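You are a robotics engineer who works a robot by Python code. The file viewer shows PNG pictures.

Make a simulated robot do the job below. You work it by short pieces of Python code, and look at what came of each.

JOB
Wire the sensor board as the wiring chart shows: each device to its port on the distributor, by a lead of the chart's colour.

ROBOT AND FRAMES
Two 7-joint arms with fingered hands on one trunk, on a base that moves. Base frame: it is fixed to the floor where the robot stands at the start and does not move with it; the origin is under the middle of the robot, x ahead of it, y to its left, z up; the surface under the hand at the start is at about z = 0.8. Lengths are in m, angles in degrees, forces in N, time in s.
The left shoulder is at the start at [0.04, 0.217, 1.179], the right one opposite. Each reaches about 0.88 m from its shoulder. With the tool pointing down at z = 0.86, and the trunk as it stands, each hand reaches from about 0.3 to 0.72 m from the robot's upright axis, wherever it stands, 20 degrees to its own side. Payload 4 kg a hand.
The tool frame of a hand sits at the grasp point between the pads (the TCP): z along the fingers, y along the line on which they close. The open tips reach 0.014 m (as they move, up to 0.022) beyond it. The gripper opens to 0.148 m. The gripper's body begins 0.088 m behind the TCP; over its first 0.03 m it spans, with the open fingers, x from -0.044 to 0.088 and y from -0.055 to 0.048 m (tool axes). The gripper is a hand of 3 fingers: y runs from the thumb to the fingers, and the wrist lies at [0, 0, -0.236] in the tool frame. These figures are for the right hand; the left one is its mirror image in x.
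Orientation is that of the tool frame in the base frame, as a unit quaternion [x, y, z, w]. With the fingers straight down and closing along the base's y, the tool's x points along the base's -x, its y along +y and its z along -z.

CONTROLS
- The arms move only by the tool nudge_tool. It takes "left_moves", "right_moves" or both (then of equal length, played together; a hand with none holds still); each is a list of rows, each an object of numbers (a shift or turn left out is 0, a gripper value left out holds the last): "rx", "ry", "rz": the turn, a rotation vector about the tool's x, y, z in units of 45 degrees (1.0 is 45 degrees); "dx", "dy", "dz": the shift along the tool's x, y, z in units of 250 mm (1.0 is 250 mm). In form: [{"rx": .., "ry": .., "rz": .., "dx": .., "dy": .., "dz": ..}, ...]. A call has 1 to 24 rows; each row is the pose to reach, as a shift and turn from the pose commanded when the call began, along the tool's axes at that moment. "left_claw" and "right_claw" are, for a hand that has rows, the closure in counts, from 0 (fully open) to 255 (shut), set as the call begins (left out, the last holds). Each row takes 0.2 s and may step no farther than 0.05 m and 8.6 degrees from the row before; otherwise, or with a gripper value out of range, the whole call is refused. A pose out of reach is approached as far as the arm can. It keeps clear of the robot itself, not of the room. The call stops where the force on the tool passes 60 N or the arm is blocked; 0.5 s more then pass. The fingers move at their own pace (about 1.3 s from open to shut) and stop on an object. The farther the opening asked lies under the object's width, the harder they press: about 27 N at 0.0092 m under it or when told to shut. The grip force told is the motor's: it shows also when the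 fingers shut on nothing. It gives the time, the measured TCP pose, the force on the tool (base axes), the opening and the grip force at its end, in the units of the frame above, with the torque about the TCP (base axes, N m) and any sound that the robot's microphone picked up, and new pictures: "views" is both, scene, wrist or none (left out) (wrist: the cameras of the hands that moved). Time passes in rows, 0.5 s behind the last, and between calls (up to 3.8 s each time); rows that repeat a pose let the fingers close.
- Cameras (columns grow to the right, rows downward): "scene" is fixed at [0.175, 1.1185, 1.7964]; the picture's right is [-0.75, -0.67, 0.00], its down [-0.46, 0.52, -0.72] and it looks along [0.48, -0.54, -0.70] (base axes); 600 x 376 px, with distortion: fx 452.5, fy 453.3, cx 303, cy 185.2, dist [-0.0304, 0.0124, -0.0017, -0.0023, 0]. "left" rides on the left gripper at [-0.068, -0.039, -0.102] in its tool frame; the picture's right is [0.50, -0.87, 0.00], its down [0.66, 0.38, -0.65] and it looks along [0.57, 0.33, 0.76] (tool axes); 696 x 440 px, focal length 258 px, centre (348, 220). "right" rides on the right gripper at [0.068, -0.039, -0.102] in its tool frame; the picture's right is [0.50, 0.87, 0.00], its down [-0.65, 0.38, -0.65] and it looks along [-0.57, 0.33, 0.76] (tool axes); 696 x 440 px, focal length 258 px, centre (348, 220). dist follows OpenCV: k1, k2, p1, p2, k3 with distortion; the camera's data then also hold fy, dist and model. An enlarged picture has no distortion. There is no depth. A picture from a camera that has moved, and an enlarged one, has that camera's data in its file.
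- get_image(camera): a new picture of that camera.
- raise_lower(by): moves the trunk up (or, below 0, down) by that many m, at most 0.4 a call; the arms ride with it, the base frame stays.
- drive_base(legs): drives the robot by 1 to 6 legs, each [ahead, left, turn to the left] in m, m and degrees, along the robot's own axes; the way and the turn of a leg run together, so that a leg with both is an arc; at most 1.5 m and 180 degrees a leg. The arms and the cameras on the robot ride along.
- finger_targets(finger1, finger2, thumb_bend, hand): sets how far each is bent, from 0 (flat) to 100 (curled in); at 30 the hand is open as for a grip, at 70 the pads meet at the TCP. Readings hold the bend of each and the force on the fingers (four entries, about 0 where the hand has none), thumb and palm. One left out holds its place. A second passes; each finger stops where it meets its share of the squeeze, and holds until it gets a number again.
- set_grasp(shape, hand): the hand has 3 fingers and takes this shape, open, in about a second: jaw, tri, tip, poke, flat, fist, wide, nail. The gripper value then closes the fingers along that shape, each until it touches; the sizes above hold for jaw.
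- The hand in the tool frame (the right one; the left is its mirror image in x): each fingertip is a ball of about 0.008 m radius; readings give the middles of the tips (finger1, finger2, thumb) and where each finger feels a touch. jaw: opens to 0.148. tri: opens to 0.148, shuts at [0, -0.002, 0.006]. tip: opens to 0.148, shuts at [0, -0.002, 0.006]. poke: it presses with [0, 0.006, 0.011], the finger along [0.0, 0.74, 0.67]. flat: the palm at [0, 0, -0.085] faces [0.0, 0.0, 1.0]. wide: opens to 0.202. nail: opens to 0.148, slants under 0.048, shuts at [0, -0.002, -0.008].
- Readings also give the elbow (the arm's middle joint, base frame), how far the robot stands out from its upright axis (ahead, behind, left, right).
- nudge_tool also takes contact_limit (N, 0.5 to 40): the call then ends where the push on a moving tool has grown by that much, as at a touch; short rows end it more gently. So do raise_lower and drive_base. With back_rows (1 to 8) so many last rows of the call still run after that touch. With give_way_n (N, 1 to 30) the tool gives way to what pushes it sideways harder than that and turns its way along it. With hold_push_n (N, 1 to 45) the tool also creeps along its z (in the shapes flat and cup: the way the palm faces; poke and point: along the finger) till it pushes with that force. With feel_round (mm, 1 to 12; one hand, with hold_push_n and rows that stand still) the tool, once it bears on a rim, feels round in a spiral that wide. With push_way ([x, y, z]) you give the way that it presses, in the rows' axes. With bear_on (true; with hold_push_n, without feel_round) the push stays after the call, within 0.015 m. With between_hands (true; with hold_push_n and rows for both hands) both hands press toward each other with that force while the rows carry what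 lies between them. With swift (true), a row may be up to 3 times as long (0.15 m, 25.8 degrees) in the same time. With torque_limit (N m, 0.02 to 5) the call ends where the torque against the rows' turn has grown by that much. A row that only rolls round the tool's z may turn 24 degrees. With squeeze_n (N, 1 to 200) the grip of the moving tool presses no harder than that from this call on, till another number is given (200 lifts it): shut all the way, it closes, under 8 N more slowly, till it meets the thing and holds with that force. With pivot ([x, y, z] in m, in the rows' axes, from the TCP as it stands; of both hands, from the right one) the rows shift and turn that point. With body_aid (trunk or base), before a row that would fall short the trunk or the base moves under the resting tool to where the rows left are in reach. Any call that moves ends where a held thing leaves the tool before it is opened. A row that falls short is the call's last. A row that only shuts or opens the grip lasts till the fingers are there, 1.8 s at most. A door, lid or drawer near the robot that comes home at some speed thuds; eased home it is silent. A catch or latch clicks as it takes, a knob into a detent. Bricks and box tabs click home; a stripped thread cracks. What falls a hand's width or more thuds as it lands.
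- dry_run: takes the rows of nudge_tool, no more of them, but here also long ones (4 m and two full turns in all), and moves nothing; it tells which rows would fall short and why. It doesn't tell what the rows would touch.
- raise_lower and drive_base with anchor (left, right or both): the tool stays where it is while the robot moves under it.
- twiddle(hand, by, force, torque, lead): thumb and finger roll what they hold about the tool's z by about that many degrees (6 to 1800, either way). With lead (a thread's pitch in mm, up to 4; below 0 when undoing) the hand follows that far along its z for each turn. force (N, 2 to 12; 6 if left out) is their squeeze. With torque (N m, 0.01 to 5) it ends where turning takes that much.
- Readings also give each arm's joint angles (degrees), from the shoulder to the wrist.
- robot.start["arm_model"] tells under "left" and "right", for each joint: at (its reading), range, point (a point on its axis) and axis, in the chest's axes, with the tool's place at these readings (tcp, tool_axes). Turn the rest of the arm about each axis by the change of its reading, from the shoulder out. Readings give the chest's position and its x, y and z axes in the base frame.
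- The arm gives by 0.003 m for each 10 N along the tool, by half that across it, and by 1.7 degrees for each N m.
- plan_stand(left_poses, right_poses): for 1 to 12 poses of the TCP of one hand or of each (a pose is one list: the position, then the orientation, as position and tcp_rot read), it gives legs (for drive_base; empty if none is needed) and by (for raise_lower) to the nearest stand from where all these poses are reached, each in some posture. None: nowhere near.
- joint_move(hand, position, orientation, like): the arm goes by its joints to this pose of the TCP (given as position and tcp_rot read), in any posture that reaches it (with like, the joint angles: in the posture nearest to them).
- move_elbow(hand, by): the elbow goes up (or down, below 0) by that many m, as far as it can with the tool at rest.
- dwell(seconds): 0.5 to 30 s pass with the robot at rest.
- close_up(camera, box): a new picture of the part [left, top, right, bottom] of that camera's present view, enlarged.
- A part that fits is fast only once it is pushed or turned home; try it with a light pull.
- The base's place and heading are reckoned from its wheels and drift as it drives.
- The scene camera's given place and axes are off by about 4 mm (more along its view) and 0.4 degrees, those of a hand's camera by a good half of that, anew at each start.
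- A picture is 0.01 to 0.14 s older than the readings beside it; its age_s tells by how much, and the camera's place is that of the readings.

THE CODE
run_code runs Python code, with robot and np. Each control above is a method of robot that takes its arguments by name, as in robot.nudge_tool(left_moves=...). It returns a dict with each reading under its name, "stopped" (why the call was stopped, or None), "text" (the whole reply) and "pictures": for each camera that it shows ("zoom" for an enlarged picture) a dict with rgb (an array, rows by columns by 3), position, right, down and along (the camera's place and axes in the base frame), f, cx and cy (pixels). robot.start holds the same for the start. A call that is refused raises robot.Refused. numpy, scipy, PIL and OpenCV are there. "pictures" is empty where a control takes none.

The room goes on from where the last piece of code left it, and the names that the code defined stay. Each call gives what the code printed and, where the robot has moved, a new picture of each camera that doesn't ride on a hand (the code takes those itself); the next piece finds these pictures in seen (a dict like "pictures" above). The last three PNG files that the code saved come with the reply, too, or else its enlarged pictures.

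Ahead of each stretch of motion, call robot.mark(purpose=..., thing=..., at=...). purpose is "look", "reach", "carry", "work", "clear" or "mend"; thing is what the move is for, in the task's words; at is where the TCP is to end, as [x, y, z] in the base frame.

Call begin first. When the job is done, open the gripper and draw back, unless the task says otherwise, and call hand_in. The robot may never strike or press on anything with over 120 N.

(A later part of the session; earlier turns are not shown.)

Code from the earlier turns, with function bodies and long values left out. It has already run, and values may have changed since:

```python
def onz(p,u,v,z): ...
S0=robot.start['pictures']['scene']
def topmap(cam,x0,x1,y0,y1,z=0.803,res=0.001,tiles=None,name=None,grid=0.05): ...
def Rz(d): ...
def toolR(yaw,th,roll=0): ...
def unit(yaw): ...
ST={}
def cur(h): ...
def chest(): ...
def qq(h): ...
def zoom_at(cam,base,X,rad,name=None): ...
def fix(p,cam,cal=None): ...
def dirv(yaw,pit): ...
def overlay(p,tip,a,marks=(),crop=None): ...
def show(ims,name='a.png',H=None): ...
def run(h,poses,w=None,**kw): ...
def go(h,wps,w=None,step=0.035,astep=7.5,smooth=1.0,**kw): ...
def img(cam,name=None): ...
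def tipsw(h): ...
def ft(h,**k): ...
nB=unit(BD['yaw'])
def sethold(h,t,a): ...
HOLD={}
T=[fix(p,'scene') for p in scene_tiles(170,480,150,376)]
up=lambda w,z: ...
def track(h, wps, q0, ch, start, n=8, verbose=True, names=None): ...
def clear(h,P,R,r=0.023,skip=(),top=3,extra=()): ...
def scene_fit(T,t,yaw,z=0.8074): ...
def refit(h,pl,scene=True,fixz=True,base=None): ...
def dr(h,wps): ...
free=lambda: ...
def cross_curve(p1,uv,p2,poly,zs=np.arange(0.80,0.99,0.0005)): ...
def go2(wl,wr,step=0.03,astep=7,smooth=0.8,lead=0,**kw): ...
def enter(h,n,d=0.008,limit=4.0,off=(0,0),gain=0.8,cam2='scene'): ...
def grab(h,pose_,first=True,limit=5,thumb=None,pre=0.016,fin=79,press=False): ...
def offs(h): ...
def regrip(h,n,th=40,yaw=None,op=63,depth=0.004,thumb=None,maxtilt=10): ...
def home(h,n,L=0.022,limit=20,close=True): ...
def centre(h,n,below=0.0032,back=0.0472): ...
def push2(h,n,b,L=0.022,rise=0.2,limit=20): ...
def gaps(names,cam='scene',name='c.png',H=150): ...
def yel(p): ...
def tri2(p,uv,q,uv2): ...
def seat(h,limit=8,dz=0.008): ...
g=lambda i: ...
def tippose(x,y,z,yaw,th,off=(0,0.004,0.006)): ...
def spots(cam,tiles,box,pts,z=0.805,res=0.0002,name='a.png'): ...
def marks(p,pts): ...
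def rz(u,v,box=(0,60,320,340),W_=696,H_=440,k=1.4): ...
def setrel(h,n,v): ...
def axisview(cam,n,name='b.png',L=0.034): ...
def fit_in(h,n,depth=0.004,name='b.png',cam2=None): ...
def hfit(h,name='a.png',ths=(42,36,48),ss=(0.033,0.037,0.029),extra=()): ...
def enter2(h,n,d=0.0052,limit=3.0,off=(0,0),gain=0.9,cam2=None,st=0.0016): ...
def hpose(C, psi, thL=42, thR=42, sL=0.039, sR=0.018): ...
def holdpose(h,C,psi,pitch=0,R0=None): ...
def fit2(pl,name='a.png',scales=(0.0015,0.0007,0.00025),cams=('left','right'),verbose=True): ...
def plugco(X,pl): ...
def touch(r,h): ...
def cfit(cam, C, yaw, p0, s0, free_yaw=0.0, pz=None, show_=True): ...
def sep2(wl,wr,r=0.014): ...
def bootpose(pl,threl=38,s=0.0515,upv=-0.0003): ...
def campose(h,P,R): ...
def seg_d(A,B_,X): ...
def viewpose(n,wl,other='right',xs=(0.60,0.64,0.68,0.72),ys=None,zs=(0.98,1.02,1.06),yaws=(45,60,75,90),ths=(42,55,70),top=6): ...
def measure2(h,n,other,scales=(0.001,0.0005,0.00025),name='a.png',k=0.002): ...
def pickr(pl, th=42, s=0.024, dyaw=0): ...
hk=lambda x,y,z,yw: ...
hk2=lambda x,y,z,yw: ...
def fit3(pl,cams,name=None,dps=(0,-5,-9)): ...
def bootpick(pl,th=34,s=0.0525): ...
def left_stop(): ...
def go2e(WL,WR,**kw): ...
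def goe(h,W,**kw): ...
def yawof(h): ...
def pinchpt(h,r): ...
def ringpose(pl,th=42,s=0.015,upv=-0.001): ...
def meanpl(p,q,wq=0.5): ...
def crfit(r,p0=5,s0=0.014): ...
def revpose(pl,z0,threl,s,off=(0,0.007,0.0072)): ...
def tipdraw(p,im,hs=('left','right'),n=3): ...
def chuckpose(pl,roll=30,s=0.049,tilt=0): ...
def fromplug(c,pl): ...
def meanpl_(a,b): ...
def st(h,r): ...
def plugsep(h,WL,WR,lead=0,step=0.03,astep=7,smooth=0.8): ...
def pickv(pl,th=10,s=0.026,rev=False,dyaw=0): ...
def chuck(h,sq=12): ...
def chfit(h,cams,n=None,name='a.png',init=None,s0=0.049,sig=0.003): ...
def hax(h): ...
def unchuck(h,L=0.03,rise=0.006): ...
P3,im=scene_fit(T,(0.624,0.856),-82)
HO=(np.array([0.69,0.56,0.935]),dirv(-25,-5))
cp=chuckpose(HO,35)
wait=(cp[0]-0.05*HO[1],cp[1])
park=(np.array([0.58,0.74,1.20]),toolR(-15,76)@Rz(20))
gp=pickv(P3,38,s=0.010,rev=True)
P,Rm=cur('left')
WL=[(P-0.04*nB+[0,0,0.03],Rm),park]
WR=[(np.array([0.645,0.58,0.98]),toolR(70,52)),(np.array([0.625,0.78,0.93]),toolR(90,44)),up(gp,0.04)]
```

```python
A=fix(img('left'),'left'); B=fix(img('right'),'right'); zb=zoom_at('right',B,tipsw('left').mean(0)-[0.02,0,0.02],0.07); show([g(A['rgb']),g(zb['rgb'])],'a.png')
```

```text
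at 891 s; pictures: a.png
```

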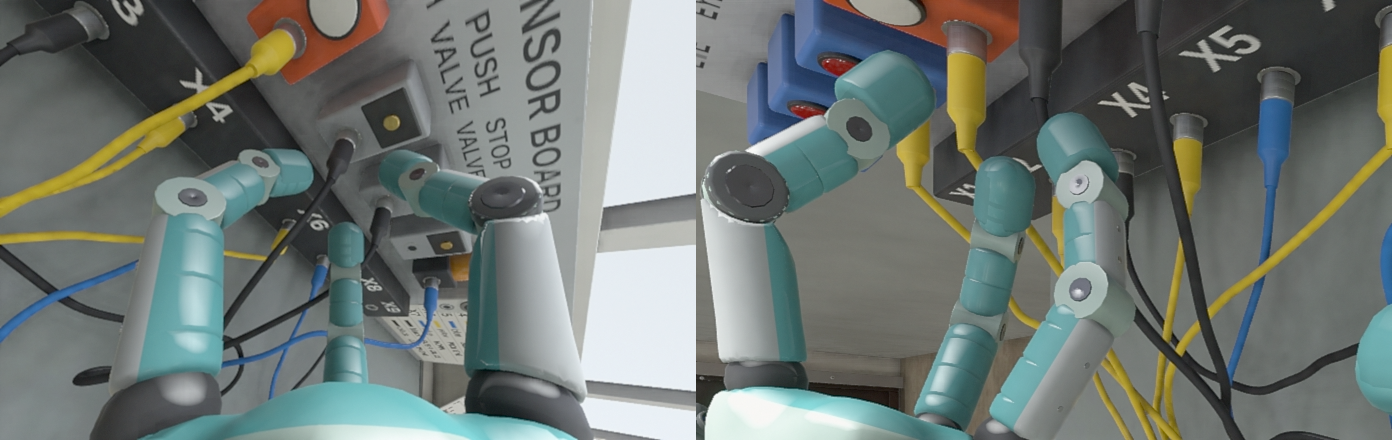

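```python
robot.mark(purpose='reach',thing='yellow plug for the LOAD EYE',at=list(gp[0]))
r=go2(WL,WR,lead=5)
P3,ims=refit('right',P3); B=fix(img('right'),'right')
show([ims[0],g(B['rgb'])],'a.png',H=400)
```

```text
rows 21 hands apart 0.066 [('f10-plugD5', 28), ('f20-plugD5', 28), ('f10-plugD4', 101), ('f20-plugD4', 154)] [('f21-bench', 51), ('f11-bench', 51), ('cam-plugD3', 86), ('f10-plugD8', 92)]
left t=896.6 stop: None P [0.5797 0.7397 1.1987] yaw/pit -30.7 28.4 F [0.0, 1.0, -0.4] w 0.0376 grip 0.0 ff [0.0, 0.0, 0.0, 0.0, 0.0, 0.1] q [149, 48, -133, 124, 44, -17, -108] el [0.1026, 0.9075, 1.3043]
right t=896.6 stop: None P [0.6209 0.8675 0.8586] yaw/pit 97.9 -7.2 F [0.9, -0.1, 0.6] w 0.0316 grip 0.0 ff [0.1, 0.0, 0.0, 0.1, 0.1, 0.1] q [85, -5, -89, 52, -100, 60, -35] el [0.5768, 0.4489, 1.0583]
   ! left joints allow a turn about the tool's z of: [120.0, -310.0]
   ! right joints allow a turn about the tool's z of: [210.0, -130.0]
plug [0.6236 0.8562 0.8074] yaw -83.1 score 0.83 moved [ 0.7 -0.1  0. ]
at 897 s; pictures: scene, a.png
```

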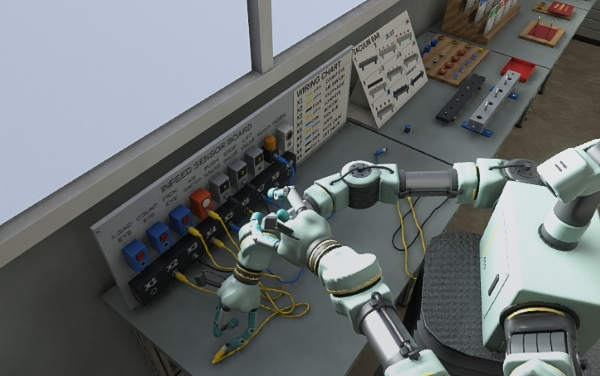

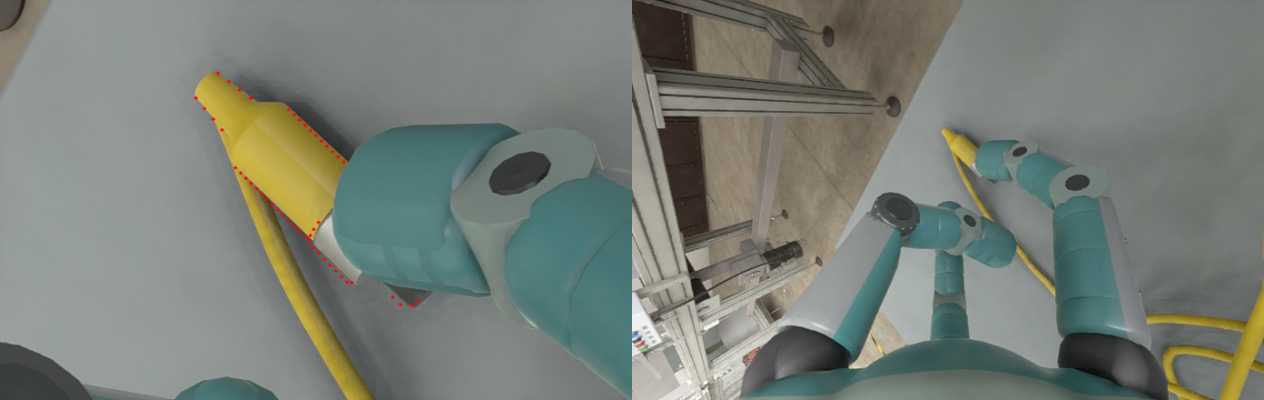

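```python
pl,ims=fit3(P3,('right','scene'),dps=(0,-4))
B=fix(img('right'),'right'); Z=fix(zoom_at('right',B,P3[0]-0.01*P3[1],0.055),'right')
m=topmap('right',0.57,0.66,0.80,0.93,z=0.8025,res=0.00016,tiles=[Z],grid=0.01)
k=440/400
for uv in [(962-632,172),(975-632,198),(990-632,218),(1020-632,252),(1040-632,275),(1054-632,292)]:
    X=onz(B,uv[0]*k,uv[1]*k,0.8025); print(X,plugco(X,P3))
show([m,ims[1]],'a.png',H=450)
```

```text
plug [0.6238 0.8559 0.8058] [-82.1   0.2] score 0.95 z at s=10,36,51 [5.7 5.6 5.6]
[0.6033 0.8801 0.8025] [26.2, -17.2, -4.9]
[0.5978 0.8576 0.8025] [4.5, -25.5, -4.9]
[0.5971 0.8379 0.8025] [-14.9, -28.5, -4.9]
[0.5991 0.8038 0.8025] [-49.0, -30.6, -4.9]
[0.6002 0.782  0.8025] [-70.9, -32.1, -4.9]
[0.6005 0.7665 0.8025] [-86.2, -33.7, -4.9]
at 897 s; pictures: a.png
```

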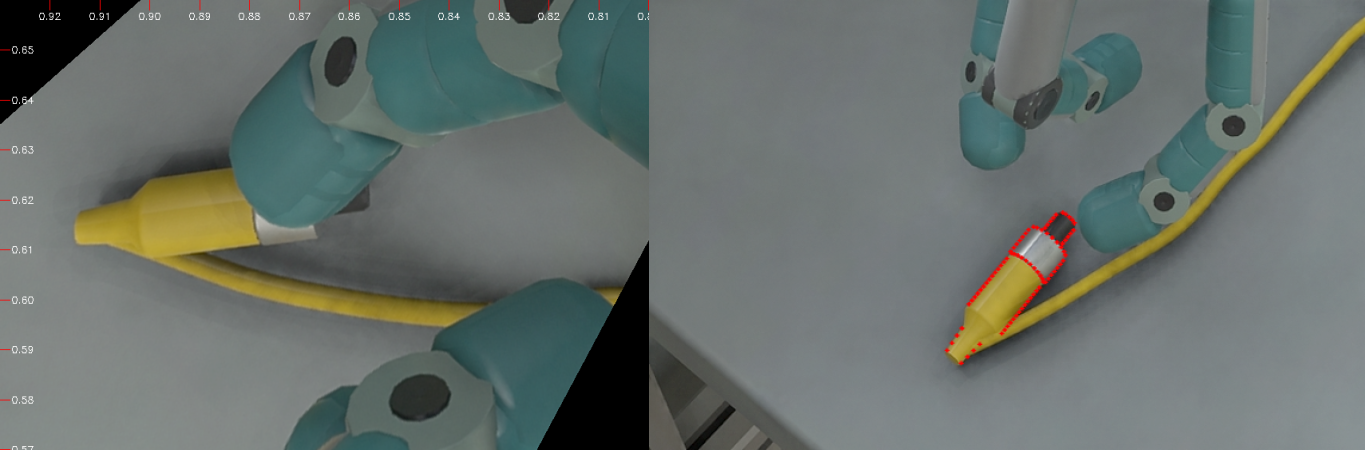

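```python
P3=(np.array([0.6236,0.8561,0.8074]),unit(-82.6))
ft('right',finger1=63,finger2=63); tp=np.array(ST['right_fingertips'])[:2].mean(0)
R=toolR(-82.6+180,38)
def tipat(s,lat,z): 
    X=fromplug((s,lat,0),P3); return np.array([X[0],X[1],z])-R@tp,R
r=go('right',[tipat(1,1,0.822),tipat(1,1,0.8105)],step=0.012)
print([plugco(X,P3) for X in tipsw('right')[:2]])
r=go('right',[tipat(8,0.7,0.8092),tipat(17,0,0.8086)],step=0.005,contact_limit=4)
print([plugco(X,P3) for X in tipsw('right')[:2]])
B=fix(img('right'),'right'); Z=fix(zoom_at('right',B,P3[0]-0.025*P3[1],0.04),'right'); Sz=fix(zoom_at('scene',fix(S0,'scene'),P3[0]-0.025*P3[1],0.04),'scene')
show([overlay(Z,*P3),overlay(Sz,*P3)],'a.png',H=380)
```

```text
right t=897.6 P [0.6212 0.8672 0.859 ] F [1.2, 0.7, 0.0] ff [0.1, 0.0, 0.0, 0.0, 0.1, 0.0] grip 0.0 tips [[0.0185, 0.0096, 0.0073], [-0.0186, 0.0097, 0.0064], [-0.0005, 0.0269, -0.0328]] [63.0, 63.0, 97.0] z [0.8474 0.848  0.8684] []
right t=899.9 stop: None P [0.6246 0.8612 0.82  ] yaw/pit 97.4 -6.8 F [-0.2, -0.3, 1.8] w 0.0302 grip 0.7 ff [1.0, 0.0, 0.1, 0.0, 0.0, 0.1] q [81, -4, -89, 52, -101, 57, -34] el [0.5755, 0.4434, 1.0318]
   ! right_touch: [[0.014, 0.0142, 0.015], -, -]
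   ! right joints allow a turn about the tool's z of: [210.0, -130.0]
[[1.9, 20.1, 0.9], [1.3, -17.0, 1.7]]
right t=901.6 stop: None P [0.6205 0.875  0.8198] yaw/pit 97.5 -7.0 F [1.4, -0.6, 3.3] w 0.0297 grip 1.6 ff [2.8, 0.0, 0.0, 0.1, 0.0, 0.1] q [81, -7, -89, 46, -100, 57, -37] el [0.5632, 0.4588, 1.0341]
   ! right_touch: [[0.0143, 0.0156, 0.0147], -, -]
   ! right joints allow a turn about the tool's z of: [210.0, -130.0]
[[13.5, 15.9, 1.7], [14.9, -17.8, 1.3]]
at 902 s; pictures: scene, a.png
```

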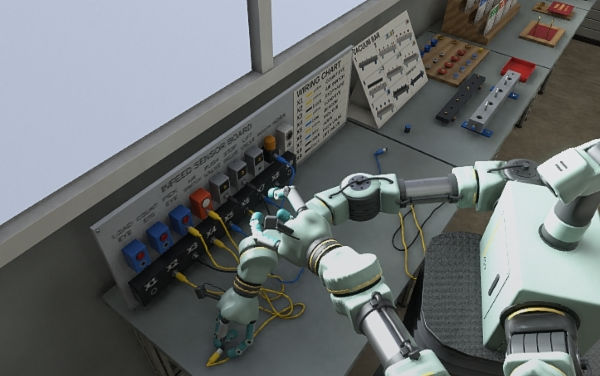

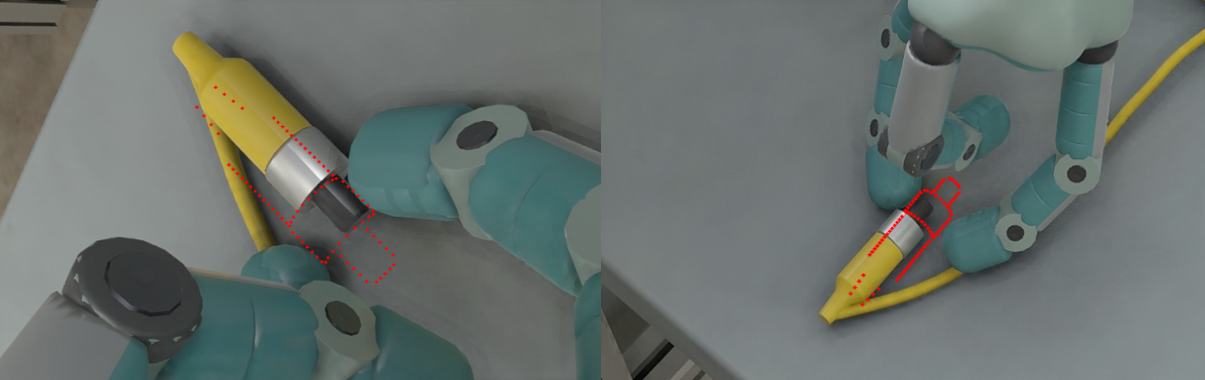

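```python
pl,ims=fit3((fromplug((13,4,0),P3),unit(-84)),('right','scene'),dps=(0,-3))
print([plugco(X,pl) for X in tipsw('right')[:2]])
Sz=fix(zoom_at('scene',fix(S0,'scene'),pl[0]-0.015*pl[1],0.04),'scene')
m=topmap('scene',0.57,0.66,0.82,0.95,z=0.8025,res=0.00016,tiles=[Sz],grid=0.01)
m2=topmap('right',0.57,0.66,0.82,0.95,z=0.8025,res=0.00016,tiles=[Z],grid=0.01)
show([m,m2],'a.png',H=450); show(ims,'b.png',H=300)
```

```text
plug [0.6257 0.8679 0.8065] [-84.2   0.1] score 1.13 z at s=10,36,51 [6.5 6.4 6.4]
[[2.4, 12.2, 2.6], [2.9, -21.5, 2.2]]
at 902 s; pictures: a.png, b.png
```

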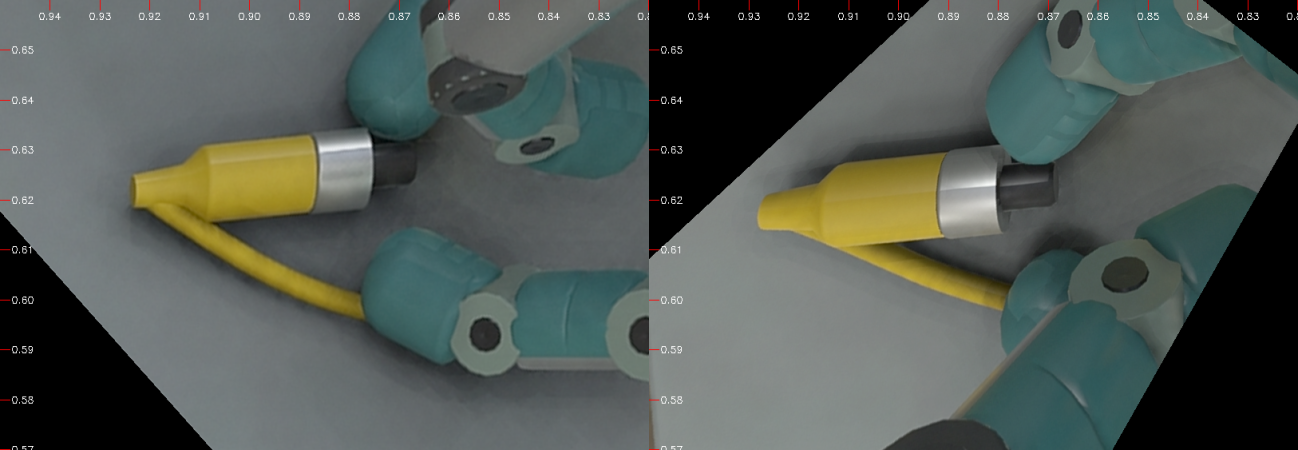

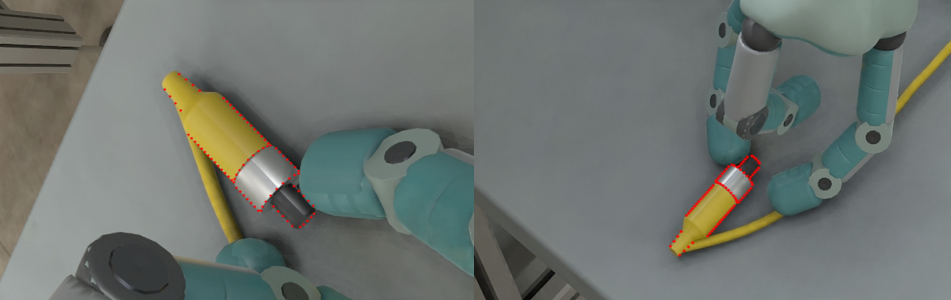

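```python
P3=(np.array([0.6259,0.8679,0.8074]),unit(-84.2)); R=toolR(-84.2+180,38); tp=np.array([0,0.0096,0.007])
r=go('right',[tipat(1,1.0,0.8135),tipat(16,1.5,0.814)],step=0.006,smooth=0.3)
print([plugco(X,P3) for X in tipsw('right')[:2]])
r=go('right',[tipat(16,1.5,0.8065)],step=0.003,contact_limit=4)
print([plugco(X,P3) for X in tipsw('right')[:2]],ST['right_fingertips'])
B=fix(img('right'),'right'); Z=fix(zoom_at('right',B,P3[0]-0.025*P3[1],0.04),'right'); Sz=fix(zoom_at('scene',fix(S0,'scene'),P3[0]-0.025*P3[1],0.04),'scene')
show([overlay(Z,*P3),overlay(Sz,*P3)],'a.png',H=380)
```

```text
right t=903.9 stop: None P [0.626  0.8897 0.8249] yaw/pit 95.8 -7.0 F [-1.0, -0.5, -0.7] w 0.0307 grip 0.1 ff [0.0, 0.0, 0.0, 0.0, 0.0, 0.0] q [82, -11, -88, 39, -99, 58, -40] el [0.5514, 0.478, 1.0375]
   ! right joints allow a turn about the tool's z of: [210.0, -130.0]
[[16.4, 20.4, 6.1], [17.4, -15.7, 6.3]]
right t=905.3 stop: None P [0.6248 0.8874 0.8202] yaw/pit 95.8 -6.9 F [1.0, 0.5, 4.0] w 0.031 grip 1.7 ff [2.6, 1.2, 0.1, 0.1, 0.0, 0.0] q [81, -10, -89, 40, -99, 58, -39] el [0.5499, 0.4713, 1.0369]
   ! right_touch: [[0.0135, 0.012, 0.0148], [-0.0143, 0.0134, 0.0131], -]
   ! right joints allow a turn about the tool's z of: [210.0, -130.0]
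[[15.9, 18.1, 2.7], [15.0, -17.1, 3.5]] [[0.0172, 0.0091, 0.0058], [-0.018, 0.0092, 0.0045], [-0.0005, 0.0269, -0.0328]]
at 906 s; pictures: scene, a.png
```

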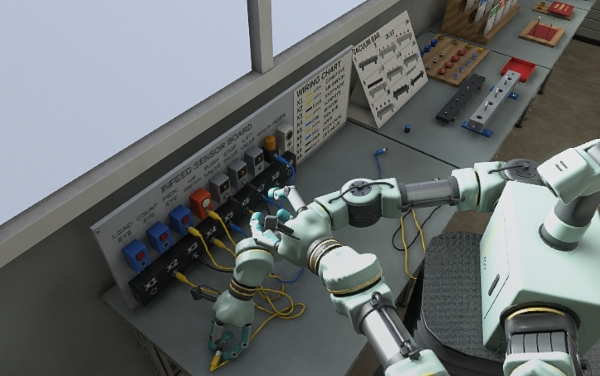

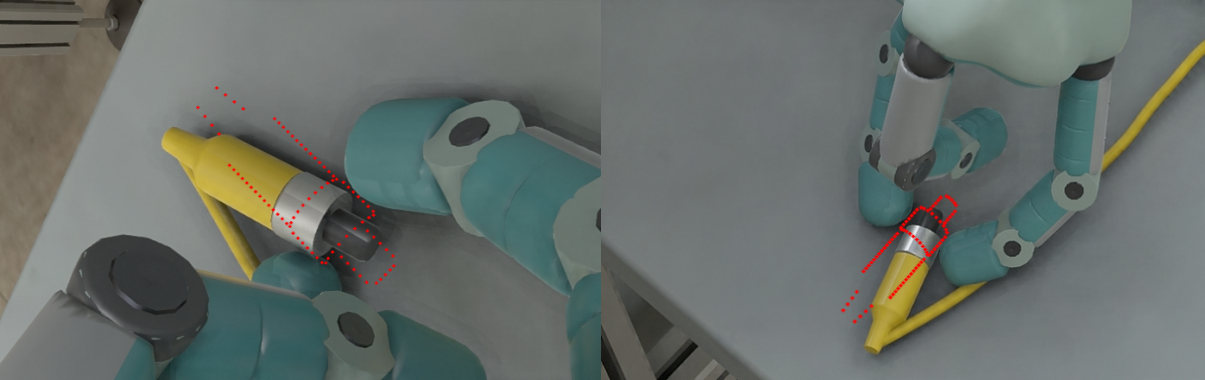

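```python
pl,ims=fit3((fromplug((5,0,0),P3),unit(-68)),('right','scene'),dps=(0,-3))
print([plugco(X,pl) for X in tipsw('right')[:2]])
m=topmap('scene',0.57,0.66,0.83,0.96,z=0.8025,res=0.00016,tiles=[Sz],grid=0.01)
m2=topmap('right',0.57,0.66,0.83,0.96,z=0.8025,res=0.00016,tiles=[Z],grid=0.01)
show([m,m2],'a.png',H=450); show(ims,'b.png',H=300)
```

```text
plug [0.6278 0.8742 0.8063] [-65.6  -0.6] score 1.08 z at s=10,36,51 [6.5 6.7 6.9]
[[4.4, 18.0, 3.7], [14.8, -15.7, 4.4]]
at 906 s; pictures: a.png, b.png
```

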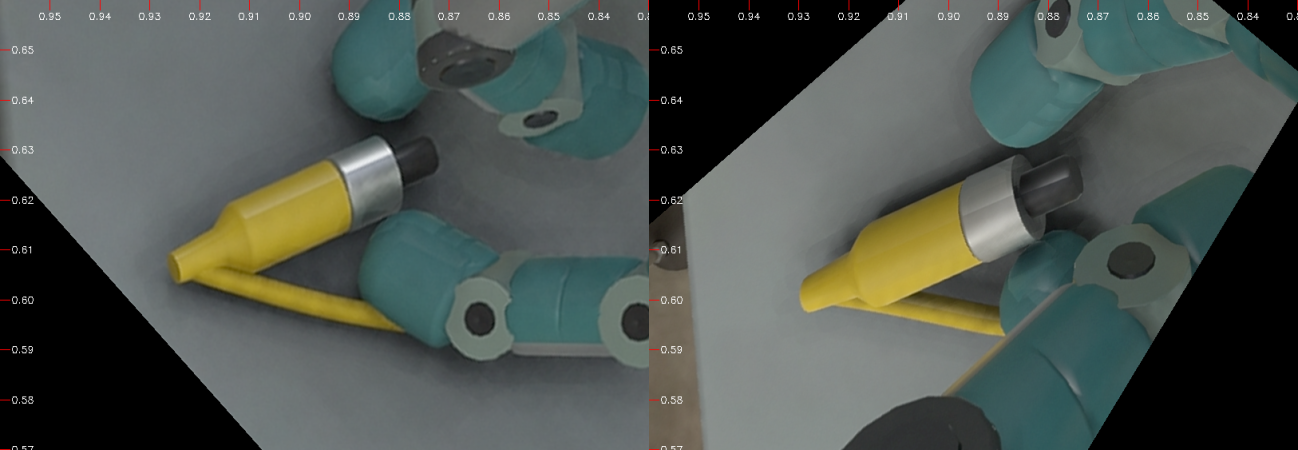

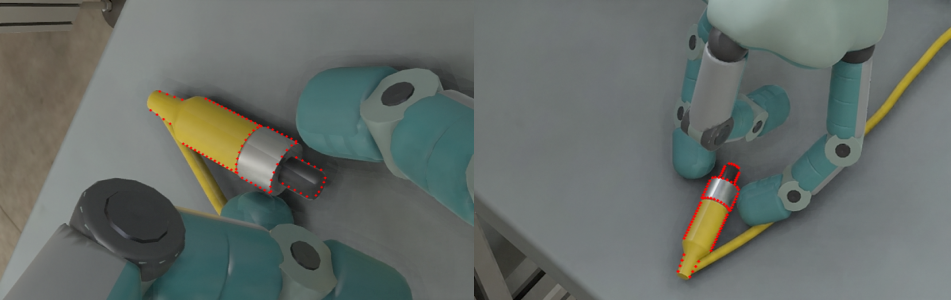

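```python
P3=(np.array([0.6278,0.8742,0.8074]),unit(-65.6))
f2=tipsw('right')[1]; print(tipsw('right')[:2])
for yw,th in ((114,38),(114,43),(117,45)):
    R=toolR(yw,th); w=(np.array([f2[0],f2[1],0.8105])-R@np.array([-0.0185,0.0096,0.0065]),R)
    print(yw,th,[plugco(w[0]+R@np.array([sx*0.0185,0.0096,0.0065]),P3) for sx in (1,-1)],clear('right',*w)); track('right',[w],qq('right'),chest(),cur('right')); dr('right',[w])
```

```text
[[0.6423 0.8856 0.8101]
 [0.6074 0.8811 0.8109]]
114 38 [[14.5, 21.3, 3.1], [14.7, -15.7, 3.1]] ['f11-bench 14', 'f21-bench 14', 'th0-bench 16']
   0 [83, -23, -101, 3, -67, 75, -90] err 0.021 margin 0 el [0.49 0.53 1.04]
right hand would fall short: row 1 (row 1: joint 2 at its end (1 is at the shoulder); short by 0.003 m and 8.0 degrees; no clear posture reaches the last pose from here; it does with the base 0.1 m ahead and 0.0 to the left; it does with the tool turned by [26.0, -7.0, -13.0] degrees about the base axes; with body_aid the robot looks for a place from which the rows are in reach)
114 43 [[14.5, 21.3, 3.1], [14.7, -15.7, 3.1]] ['f11-bench 12', 'f21-bench 12', 'th0-bench 14']
   0 [81, -22, -96, 5, -66, 73, -93] err 0.016 margin 0 el [0.49 0.52 1.03]
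right hand would fall short: row 1 (row 1: the arm is stretched; short by 0.002 m and 6.0 degrees; no clear posture reaches the last pose from here; it does with the base 0.1 m ahead and 0.0 to the left; it does with the tool turned by [26.0, -6.0, -15.0] degrees about the base axes; with body_aid the robot looks for a place from which the rows are in reach)
117 45 [[16.4, 21.2, 3.1], [14.7, -15.7, 3.1]] ['f11-bench 11', 'f21-bench 11', 'th0-bench 13']
   0 [81, -22, -97, 3, -63, 75, -99] err 0.021 margin 0 el [0.49 0.52 1.03]
right hand would fall short: row 1 (row 1: the arm is stretched; short by 0.004 m and 8.0 degrees; no clear posture reaches the last pose from here; it does with the base 0.1 m ahead and 0.0 to the left; it does with the tool turned by [26.0, -4.0, -15.0] degrees about the base axes; with body_aid the robot looks for a place from which the rows are in reach)
at 906 s; pictures: scene
```

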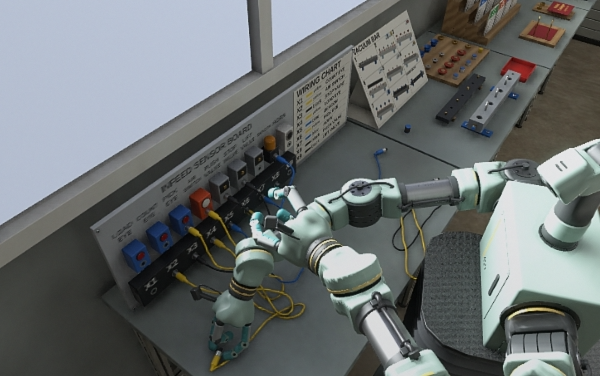

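```python
for yw,th,ds in ((102,44,4),(104,46,3),(106,48,3),(108,50,3)):
    R=toolR(yw,th); X=fromplug((14.8+ds,-16.5,0),P3); w=(np.array([X[0],X[1],0.8105])-R@np.array([-0.0185,0.0096,0.0065]),R)
    print(yw,th,[plugco(w[0]+R@np.array([sx*0.0185,0.0096,0.0065]),P3) for sx in (1,-1)],clear('right',*w)); track('right',[w],qq('right'),chest(),cur('right')); dr('right',[w])
```

```text
102 44 [[10.9, 19.6, 3.1], [18.8, -16.5, 3.1]] ['f11-bench 12', 'f21-bench 12', 'th0-bench 13']
   0 [80, -11, -89, 34, -84, 55, -56] err 0.000 margin 11 el [0.55 0.48 1.03]
every row is in reach
104 46 [[11.1, 19.9, 3.1], [17.8, -16.5, 3.1]] ['f11-bench 11', 'f21-bench 11', 'th0-bench 12']
   0 [80, -11, -89, 33, -80, 55, -62] err 0.000 margin 11 el [0.55 0.47 1.02]
every row is in reach
106 48 [[12.4, 20.1, 3.1], [17.8, -16.5, 3.1]] ['f11-bench 10', 'f21-bench 10', 'th0-bench 12']
   0 [79, -11, -89, 30, -76, 55, -69] err 0.000 margin 11 el [0.55 0.48 1.02]
every row is in reach
108 50 [[13.7, 20.3, 3.1], [17.8, -16.5, 3.1]] ['f11-bench 9', 'f21-bench 9', 'th0-bench 11']
   0 [79, -12, -88, 26, -71, 57, -76] err 0.000 margin 11 el [0.54 0.48 1.02]
every row is in reach
at 906 s; pictures: scene
```

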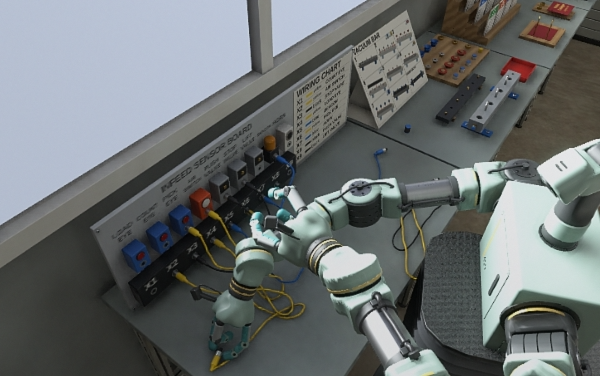

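```python
R=toolR(107,47); X=fromplug((17.0,-16.5,0),P3); w=(np.array([X[0],X[1],0.8108])-R@np.array([-0.0185,0.0096,0.0065]),R)
if dr('right',[w]):
    r=go('right',[w],step=0.005,astep=4)
    pl,ims=fit3(P3,('right','scene'),dps=(0,-3)); print([plugco(X,pl) for X in tipsw('right')[:2]],tipsw('right')[:2,2]); show(ims,'a.png',H=330)
```

```text
every row is in reach
right t=907.1 stop: None P [0.6237 0.8892 0.8213] yaw/pit 106.7 2.3 F [0.6, -0.1, 3.6] w 0.0315 grip 1.1 ff [1.5, 1.2, 0.0, 0.0, 0.0, 0.0] q [77, -11, -79, 32, -88, 60, -68] el [0.5441, 0.4752, 1.0145]
   ! right_touch: [[0.0166, 0.0137, 0.0162], [-0.0166, 0.0141, 0.0164], -]
   ! right joints allow a turn about the tool's z of: [240.0, -100.0]
plug [0.628 0.874 0.806] [-65.7  -0.7] score 1.11 z at s=10,36,51 [6.1 6.4 6.6]
[[10.9, 20.5, 2.6], [15.6, -16.4, 2.3]] [0.8087 0.8084]
at 907 s; pictures: scene, a.png
```

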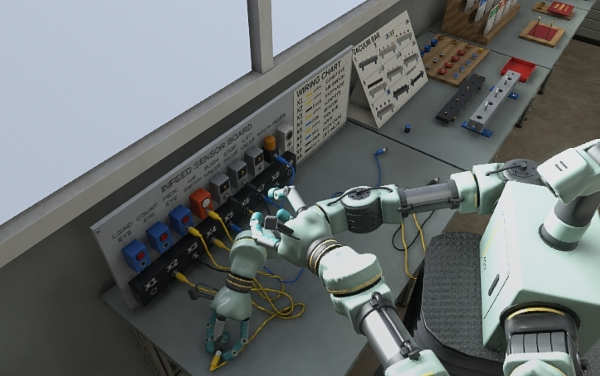

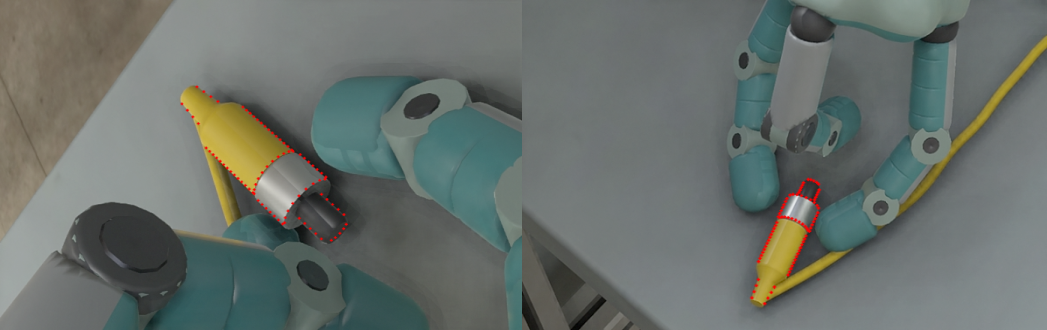

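```python
r=ft('right',finger1=69,finger2=69); print([plugco(X,pl) for X in tipsw('right')[:2]])
pl,ims=fit3(pl,('right','scene'),dps=(0,-3)); print([plugco(X,pl) for X in tipsw('right')[:2]]); show(ims,'a.png',H=330)
```

```text
right t=907.9 P [0.6242 0.8893 0.8198] F [0.0, -0.6, 0.2] ff [2.0, 2.3, 0.1, 0.0, 0.0, 0.0] grip 2.4 tips [[0.0132, 0.0071, 0.0079], [-0.0143, 0.0067, 0.0085], [-0.0005, 0.0269, -0.0328]] [65.0, 65.0, 99.0] z [0.8091 0.8093 0.8223] ['right_touch: [[0.0084, 0.0077, 0.0079], [-0.008, 0.0061, 0.0101], -]']
[[14.9, 15.9, 2.9], [19.2, -11.3, 3.0]]
plug [0.6273 0.8773 0.8051] [-67.6  -3. ] score 0.96 z at s=10,36,51 [5.6 7.  7.8]
[[12.2, 14.9, 3.4], [15.6, -12.4, 3.3]]
at 908 s; pictures: scene, a.png
```

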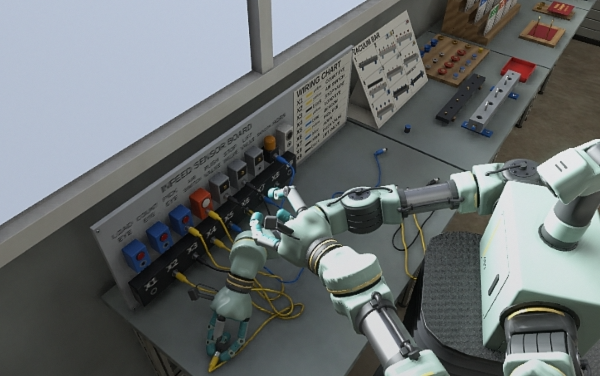

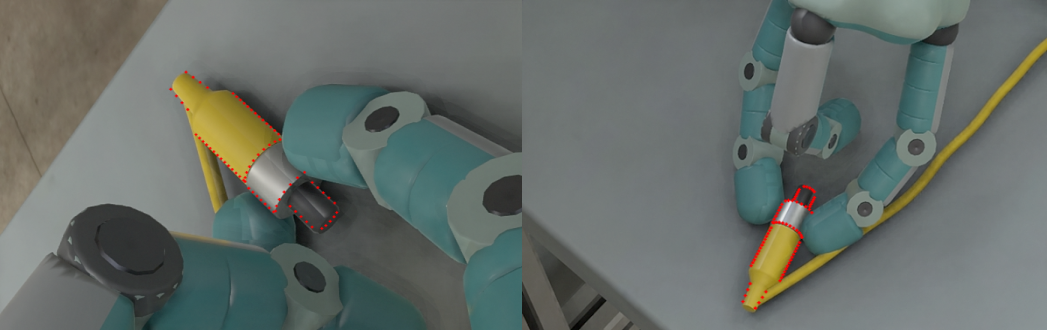

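```python
P,Rm=cur('right'); run('right',[(P+[0,0,-0.0015],Rm)]); print(tipsw('right')[:2,2])
r=ft('right',finger1=78,finger2=78)
pl,ims=fit3(pl,('right','scene'),dps=(0,-3)); print([plugco(X,pl) for X in tipsw('right')[:2]]); show(ims,'a.png',H=330)
```

```text
right t=908.7 stop: None P [0.6236 0.8896 0.8182] yaw/pit 106.8 2.3 F [0.1, -0.7, 3.1] w 0.0325 grip 2.6 ff [2.8, 3.4, 0.0, 0.0, 0.1, 0.0] q [77, -11, -79, 31, -88, 60, -68] el [0.5416, 0.4723, 1.0128]
   ! right_touch: [[0.0078, 0.0073, 0.0107], [-0.0082, 0.0067, 0.0114], -]
   ! right joints allow a turn about the tool's z of: [240.0, -100.0]
[0.809  0.8093]
right t=909.6 P [0.6228 0.8897 0.8194] F [0.4, -0.7, -0.5] ff [8.3, 8.4, 0.1, 0.0, 0.0, 0.1] grip 8.6 tips [[0.0126, 0.0024, 0.0058], [-0.0128, 0.0027, 0.0072], [-0.0005, 0.0269, -0.0328]] [68.0, 67.0, 100.0] z [0.8136 0.8127 0.8219] ['right_touch: [[0.0074, 0.0028, 0.006], [-0.0078, 0.0025, 0.007], -]']
plug [0.6265 0.8792 0.8087] [-69.   -1.1] score 1.01 z at s=10,36,51 [8.8 9.3 9.6]
[[12.9, 13.0, 4.7], [15.6, -12.2, 3.7]]
at 910 s; pictures: scene, a.png
```

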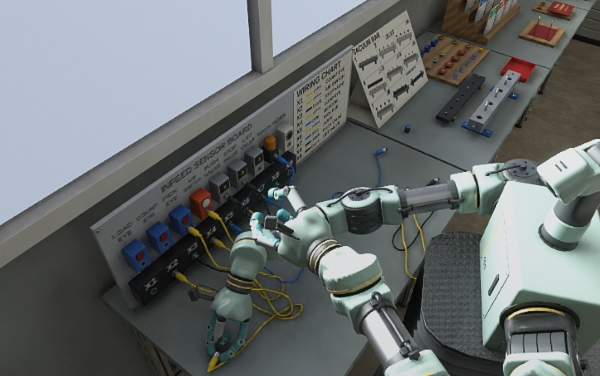

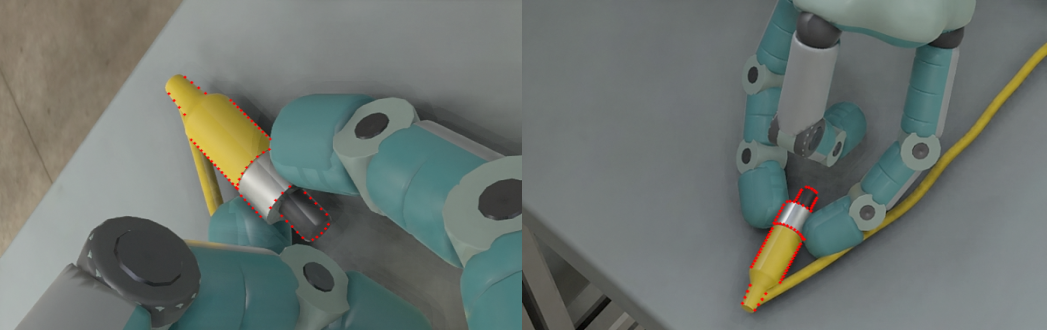

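```python
seat('right',limit=7)
pl,ims=fit3(pl,('right','scene'),dps=(0,-3)); print([plugco(X,pl) for X in tipsw('right')[:2]],ST['right_finger forces']); show(ims,'a.png',H=330)
```

```text
right t=910.8 stop: None P [0.6225 0.8899 0.8143] yaw/pit 106.9 2.4 F [-0.4, 0.2, 4.2] w 0.0331 grip 10.5 ff [9.4, 11.2, 0.1, 0.0, 0.1, 0.0] q [76, -11, -79, 31, -88, 60, -69] el [0.5436, 0.4734, 1.0095]
   ! right_touch: [[0.0086, 0.0015, 0.006], [-0.0081, 0.0023, 0.0093], -]
   ! right joints allow a turn about the tool's z of: [240.0, -100.0]
    [[0.0125, 0.0026, 0.0062], [-0.0133, 0.0022, 0.0076]] [0.8081 0.8077]
plug [0.6267 0.8793 0.8067] [-69.4   0. ] score 1.00 z at s=10,36,51 [6.7 6.7 6.7]
[[13.4, 12.4, 1.4], [16.4, -13.3, 0.9]] [9.4, 11.2, 0.1, 0.0, 0.1, 0.0]
at 911 s; pictures: scene, a.png
```

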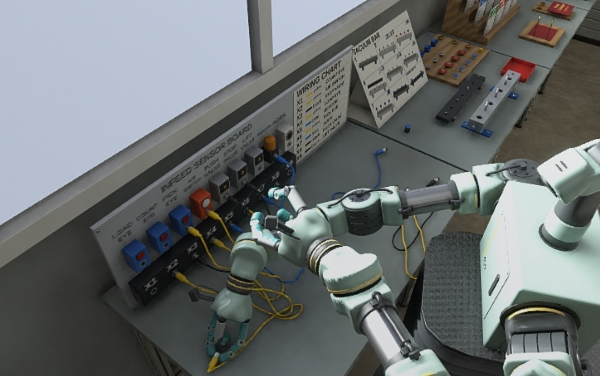

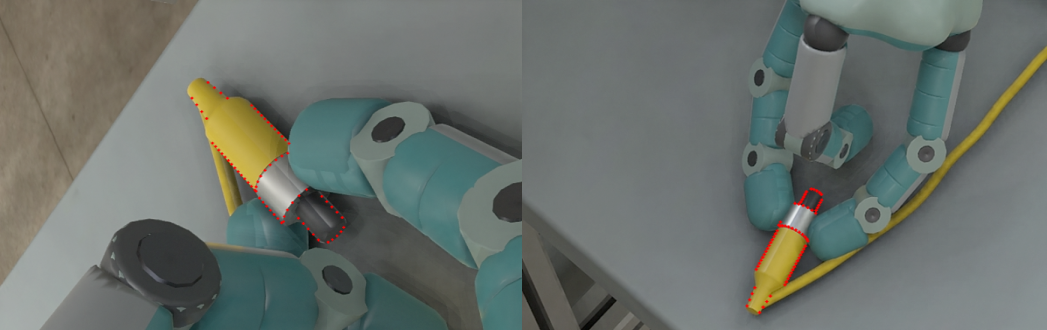

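```python
sethold('right',pl[0]+[0,0,0.0007],pl[1])
HO=(np.array([0.665,0.55,0.93]),dirv(-45,-6)); cp=chuckpose(HO,20); wait=(cp[0]-0.06*HO[1]+[0,0,0.02],cp[1])
wh=holdpose('right',HO[0],-45,-6); P,Rm=cur('right')
WR=[(P+[0.0,-0.012,0.035],Rm),(np.array([0.632,0.77,0.92]),Rm),wh]; WL=[wait]
print(clear('right',*wh)); dr('right',WR); dr('left',WL)
go2(WL,WR,lead=-11,test=True,step=0.028)
```

```text
['wrist2-dev8 39', 'wrist2-dev9 44', 'wrist2-plugD8 50']
every row is in reach
left hand would fall short: row 1 (row 1: the arm would meet the other arm; short by 0.045 m and 5.0 degrees; the last pose is in reach with the trunk moved by 0.05 m; with body_aid the robot looks for a place from which the rows are in reach)
rows 22 hands apart 0.084 [('f22-bench', 117), ('palm-bench', 124), ('f10-plugD4', 202), ('f10-plugD3', 215)] [('f11-bench', 18), ('f21-bench', 18), ('wrist2-dev8', 39), ('wrist2-dev9', 44)]
at 911 s; pictures: scene
```

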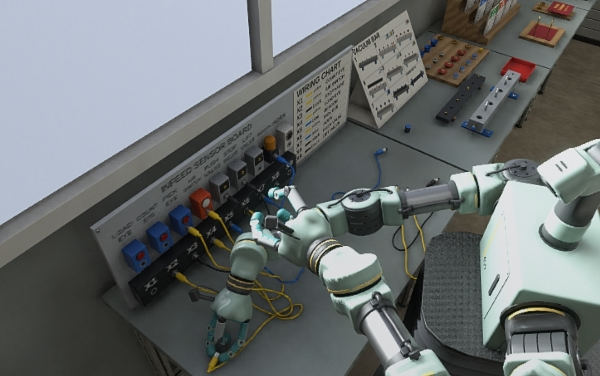

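```python
robot.mark(purpose='carry',thing='yellow plug to the left hand',at=list(wh[0]))
r=go('right',WR,step=0.028); st('right',r)
P,Rm=cur('right'); pl,ims=fit3((P+Rm@HOLD['right'][0],Rm@HOLD['right'][1]),('right','scene'),dps=(-6,4,14))
B=fix(img('right'),'right'); show(ims+[g(B['rgb'])],'a.png',H=300)
```

```text
right t=915.2 stop: None P [0.6573 0.5591 0.9374] yaw/pit 131.3 8.2 F [-0.7, 0.6, -0.2] w 0.033 grip 9.1 ff [9.1, 8.9, 0.0, 0.0, 0.0, 0.1] q [82, 40, -76, 81, -75, 90, -94] el [0.6423, 0.1736, 1.0523]
   ! right_touch: [[0.0071, 0.0025, 0.0064], [-0.0082, 0.0018, 0.0068], -]
   ! right joints allow a turn about the tool's z of: [300.0, -70.0]
right ff [9.1, 8.9, 0.0, 0.0, 0.0, 0.1] grip 9.1 F [-0.7, 0.6, -0.2] tips [[0.0125, 0.0026, 0.0062], [-0.0133, 0.0022, 0.0076], [-0.0005, 0.0269, -0.0328]] [68.0, 67.0, 100.0] ['right_touch: [[0.0071, 0.0025, 0.0064], [-0.0082, 0.0018, 0.0068], -]'] None
plug [0.6648 0.5498 0.9277] [-45.1  -6.6] score 0.59 z at s=10,36,51 [128.9 131.9 133.6]
at 915 s; pictures: scene, a.png
```

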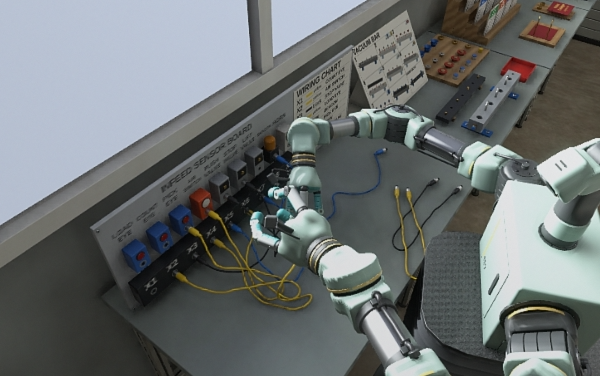

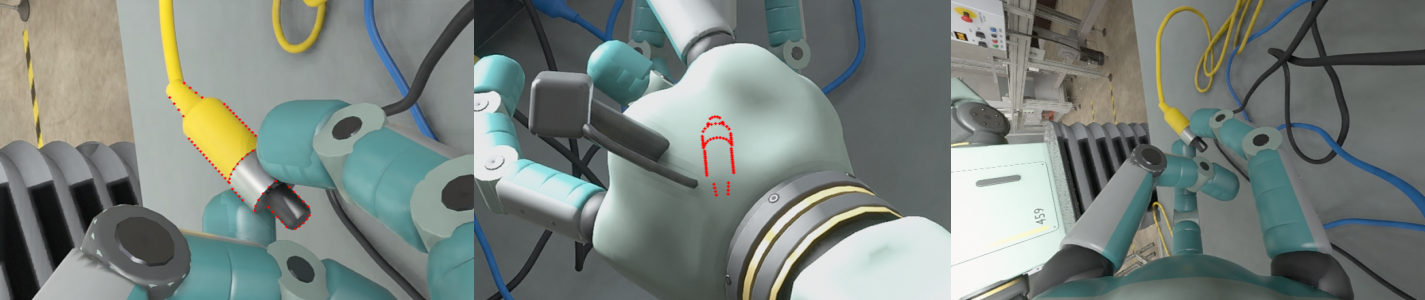

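```python
A=fix(img('left'),'left'); B=fix(img('right'),'right'); bt=pl[0]-0.057*pl[1]
Az=fix(zoom_at('left',A,bt+[-0.02,0.04,-0.03],0.10),'left'); Bz=fix(zoom_at('right',B,bt+[-0.01,0.03,-0.02],0.07),'right')
show([marks(Az,[bt]),marks(Bz,[bt])],'a.png'); print(Az['rgb'].shape,Bz['rgb'].shape)
```

```text
(440, 696, 3) (440, 696, 3)
at 915 s; pictures: a.png
```

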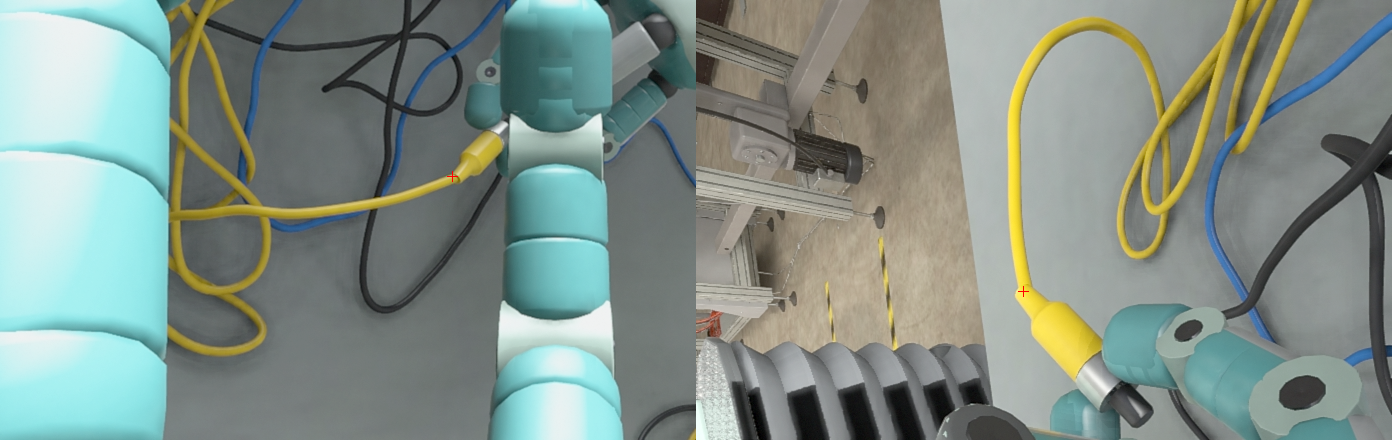

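```python
polyB=[(327,292),(321,250),(318,190),(319,120),(330,70),(355,35),(390,21),(425,35),(450,65),(465,110)]
for uv in [(452,178),(420,192),(380,203),(330,211),(280,213),(230,210),(180,214)]:
    d,X=cross_curve(Az,uv,Bz,polyB); c=plugco(X,pl); print(uv,round(d,1),X,c,'az from down (left +) %.0f'%np.degrees(np.arctan2(c[1],-c[2])))
```

```text
(452, 178) 0.6 [0.6241 0.59   0.934 ] [57.5, -0.3, -0.3] az from down (left +) -45
(420, 192) 0.2 [0.6164 0.6052 0.929 ] [73.1, 4.9, -7.2] az from down (left +) 34
(380, 203) 0.7 [0.6101 0.6237 0.9235] [89.9, 13.5, -14.6] az from down (left +) 43
(330, 211) 0.9 [0.6052 0.646  0.9175] [108.3, 25.8, -22.8] az from down (left +) 49
(280, 213) 0.8 [0.6033 0.6673 0.9115] [124.0, 39.5, -30.6] az from down (left +) 52
(230, 210) 0.6 [0.6049 0.6863 0.9005] [134.9, 54.1, -43.0] az from down (left +) 52
(180, 214) 0.2 [0.6057 0.7021 0.8805] [143.2, 65.8, -64.0] az from down (left +) 46
at 915 s; pictures: none, as the robot has not moved
```

```python
sethold('right',*pl)
cp=chuckpose(pl,46,s=0.048); W=[(cp[0]-0.055*pl[1]+[0,0,0.03],cp[1]),(cp[0]-0.028*pl[1],cp[1]),cp]
print(sep2(cp,cur('right'),0.026)); track('left',W,qq('left'),chest(),cur('left'))
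if dr('left',W):
    robot.mark(purpose='reach',thing='boot of the yellow plug for the LOAD EYE',at=list(cp[0]))
    r=go('left',W[:2],step=0.03,astep=7,smooth=0.6); print(ST['right_finger forces'])
    pl2=fit2(pl,name=None); c=tipsw('left').mean(0); print('centre',plugco(c,pl2),plugco(c,pl))
    pics=[fix(zoom_at(c,fix(img(c),c),pl[0]-0.05*pl[1],0.055),c) for c in ('left','right')]
    show([tipdraw(p,overlay(p,*pl2),hs=('left',)) for p in pics],'a.png')
```

```text
0.02502816124055917
   0 [79, 48, -92, 117, -17, 3, -133] err 0.000 margin 17 el [0.2  0.96 1.03]
   1 [73, 43, -91, 113, -19, 2, -135] err 0.000 margin 27 el [0.22 0.94 1.  ]
   2 [73, 39, -91, 110, -18, 0, -134] err 0.000 margin 31 el [0.25 0.93 1.  ]
every row is in reach
left t=918.4 stop: None P [0.6069 0.6084 0.9352] yaw/pit -79.0 23.9 F [-1.3, 0.5, 0.0] w 0.0376 grip 0.1 ff [0.0, 0.0, 0.0, 0.1, 0.0, 0.1] q [73, 44, -91, 114, -22, 1, -131] el [0.2217, 0.9421, 1.0066]
   ! right_touch: [[0.0074, 0.0022, 0.0057], [-0.0076, 0.0024, 0.0073], -]
   ! left joints allow a turn about the tool's z of: [90.0, -360.0]
[9.0, 9.0, 0.0, 0.1, 0.1, 0.0]
plug [0.6643 0.5492 0.9261] [-48.6 -11.9] score 0.96
   left tips (s,lat,up) [[78.6, 22.6, -0.6], [74.8, -9.4, -33.6]]
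   right tips (s,lat,up) [[15.6, 13.8, 1.8], [16.9, -12.0, 1.5]]
centre [76.7, -2.9, -7.6] [76.8, 1.1, -2.1]
at 918 s; pictures: scene, a.png
```

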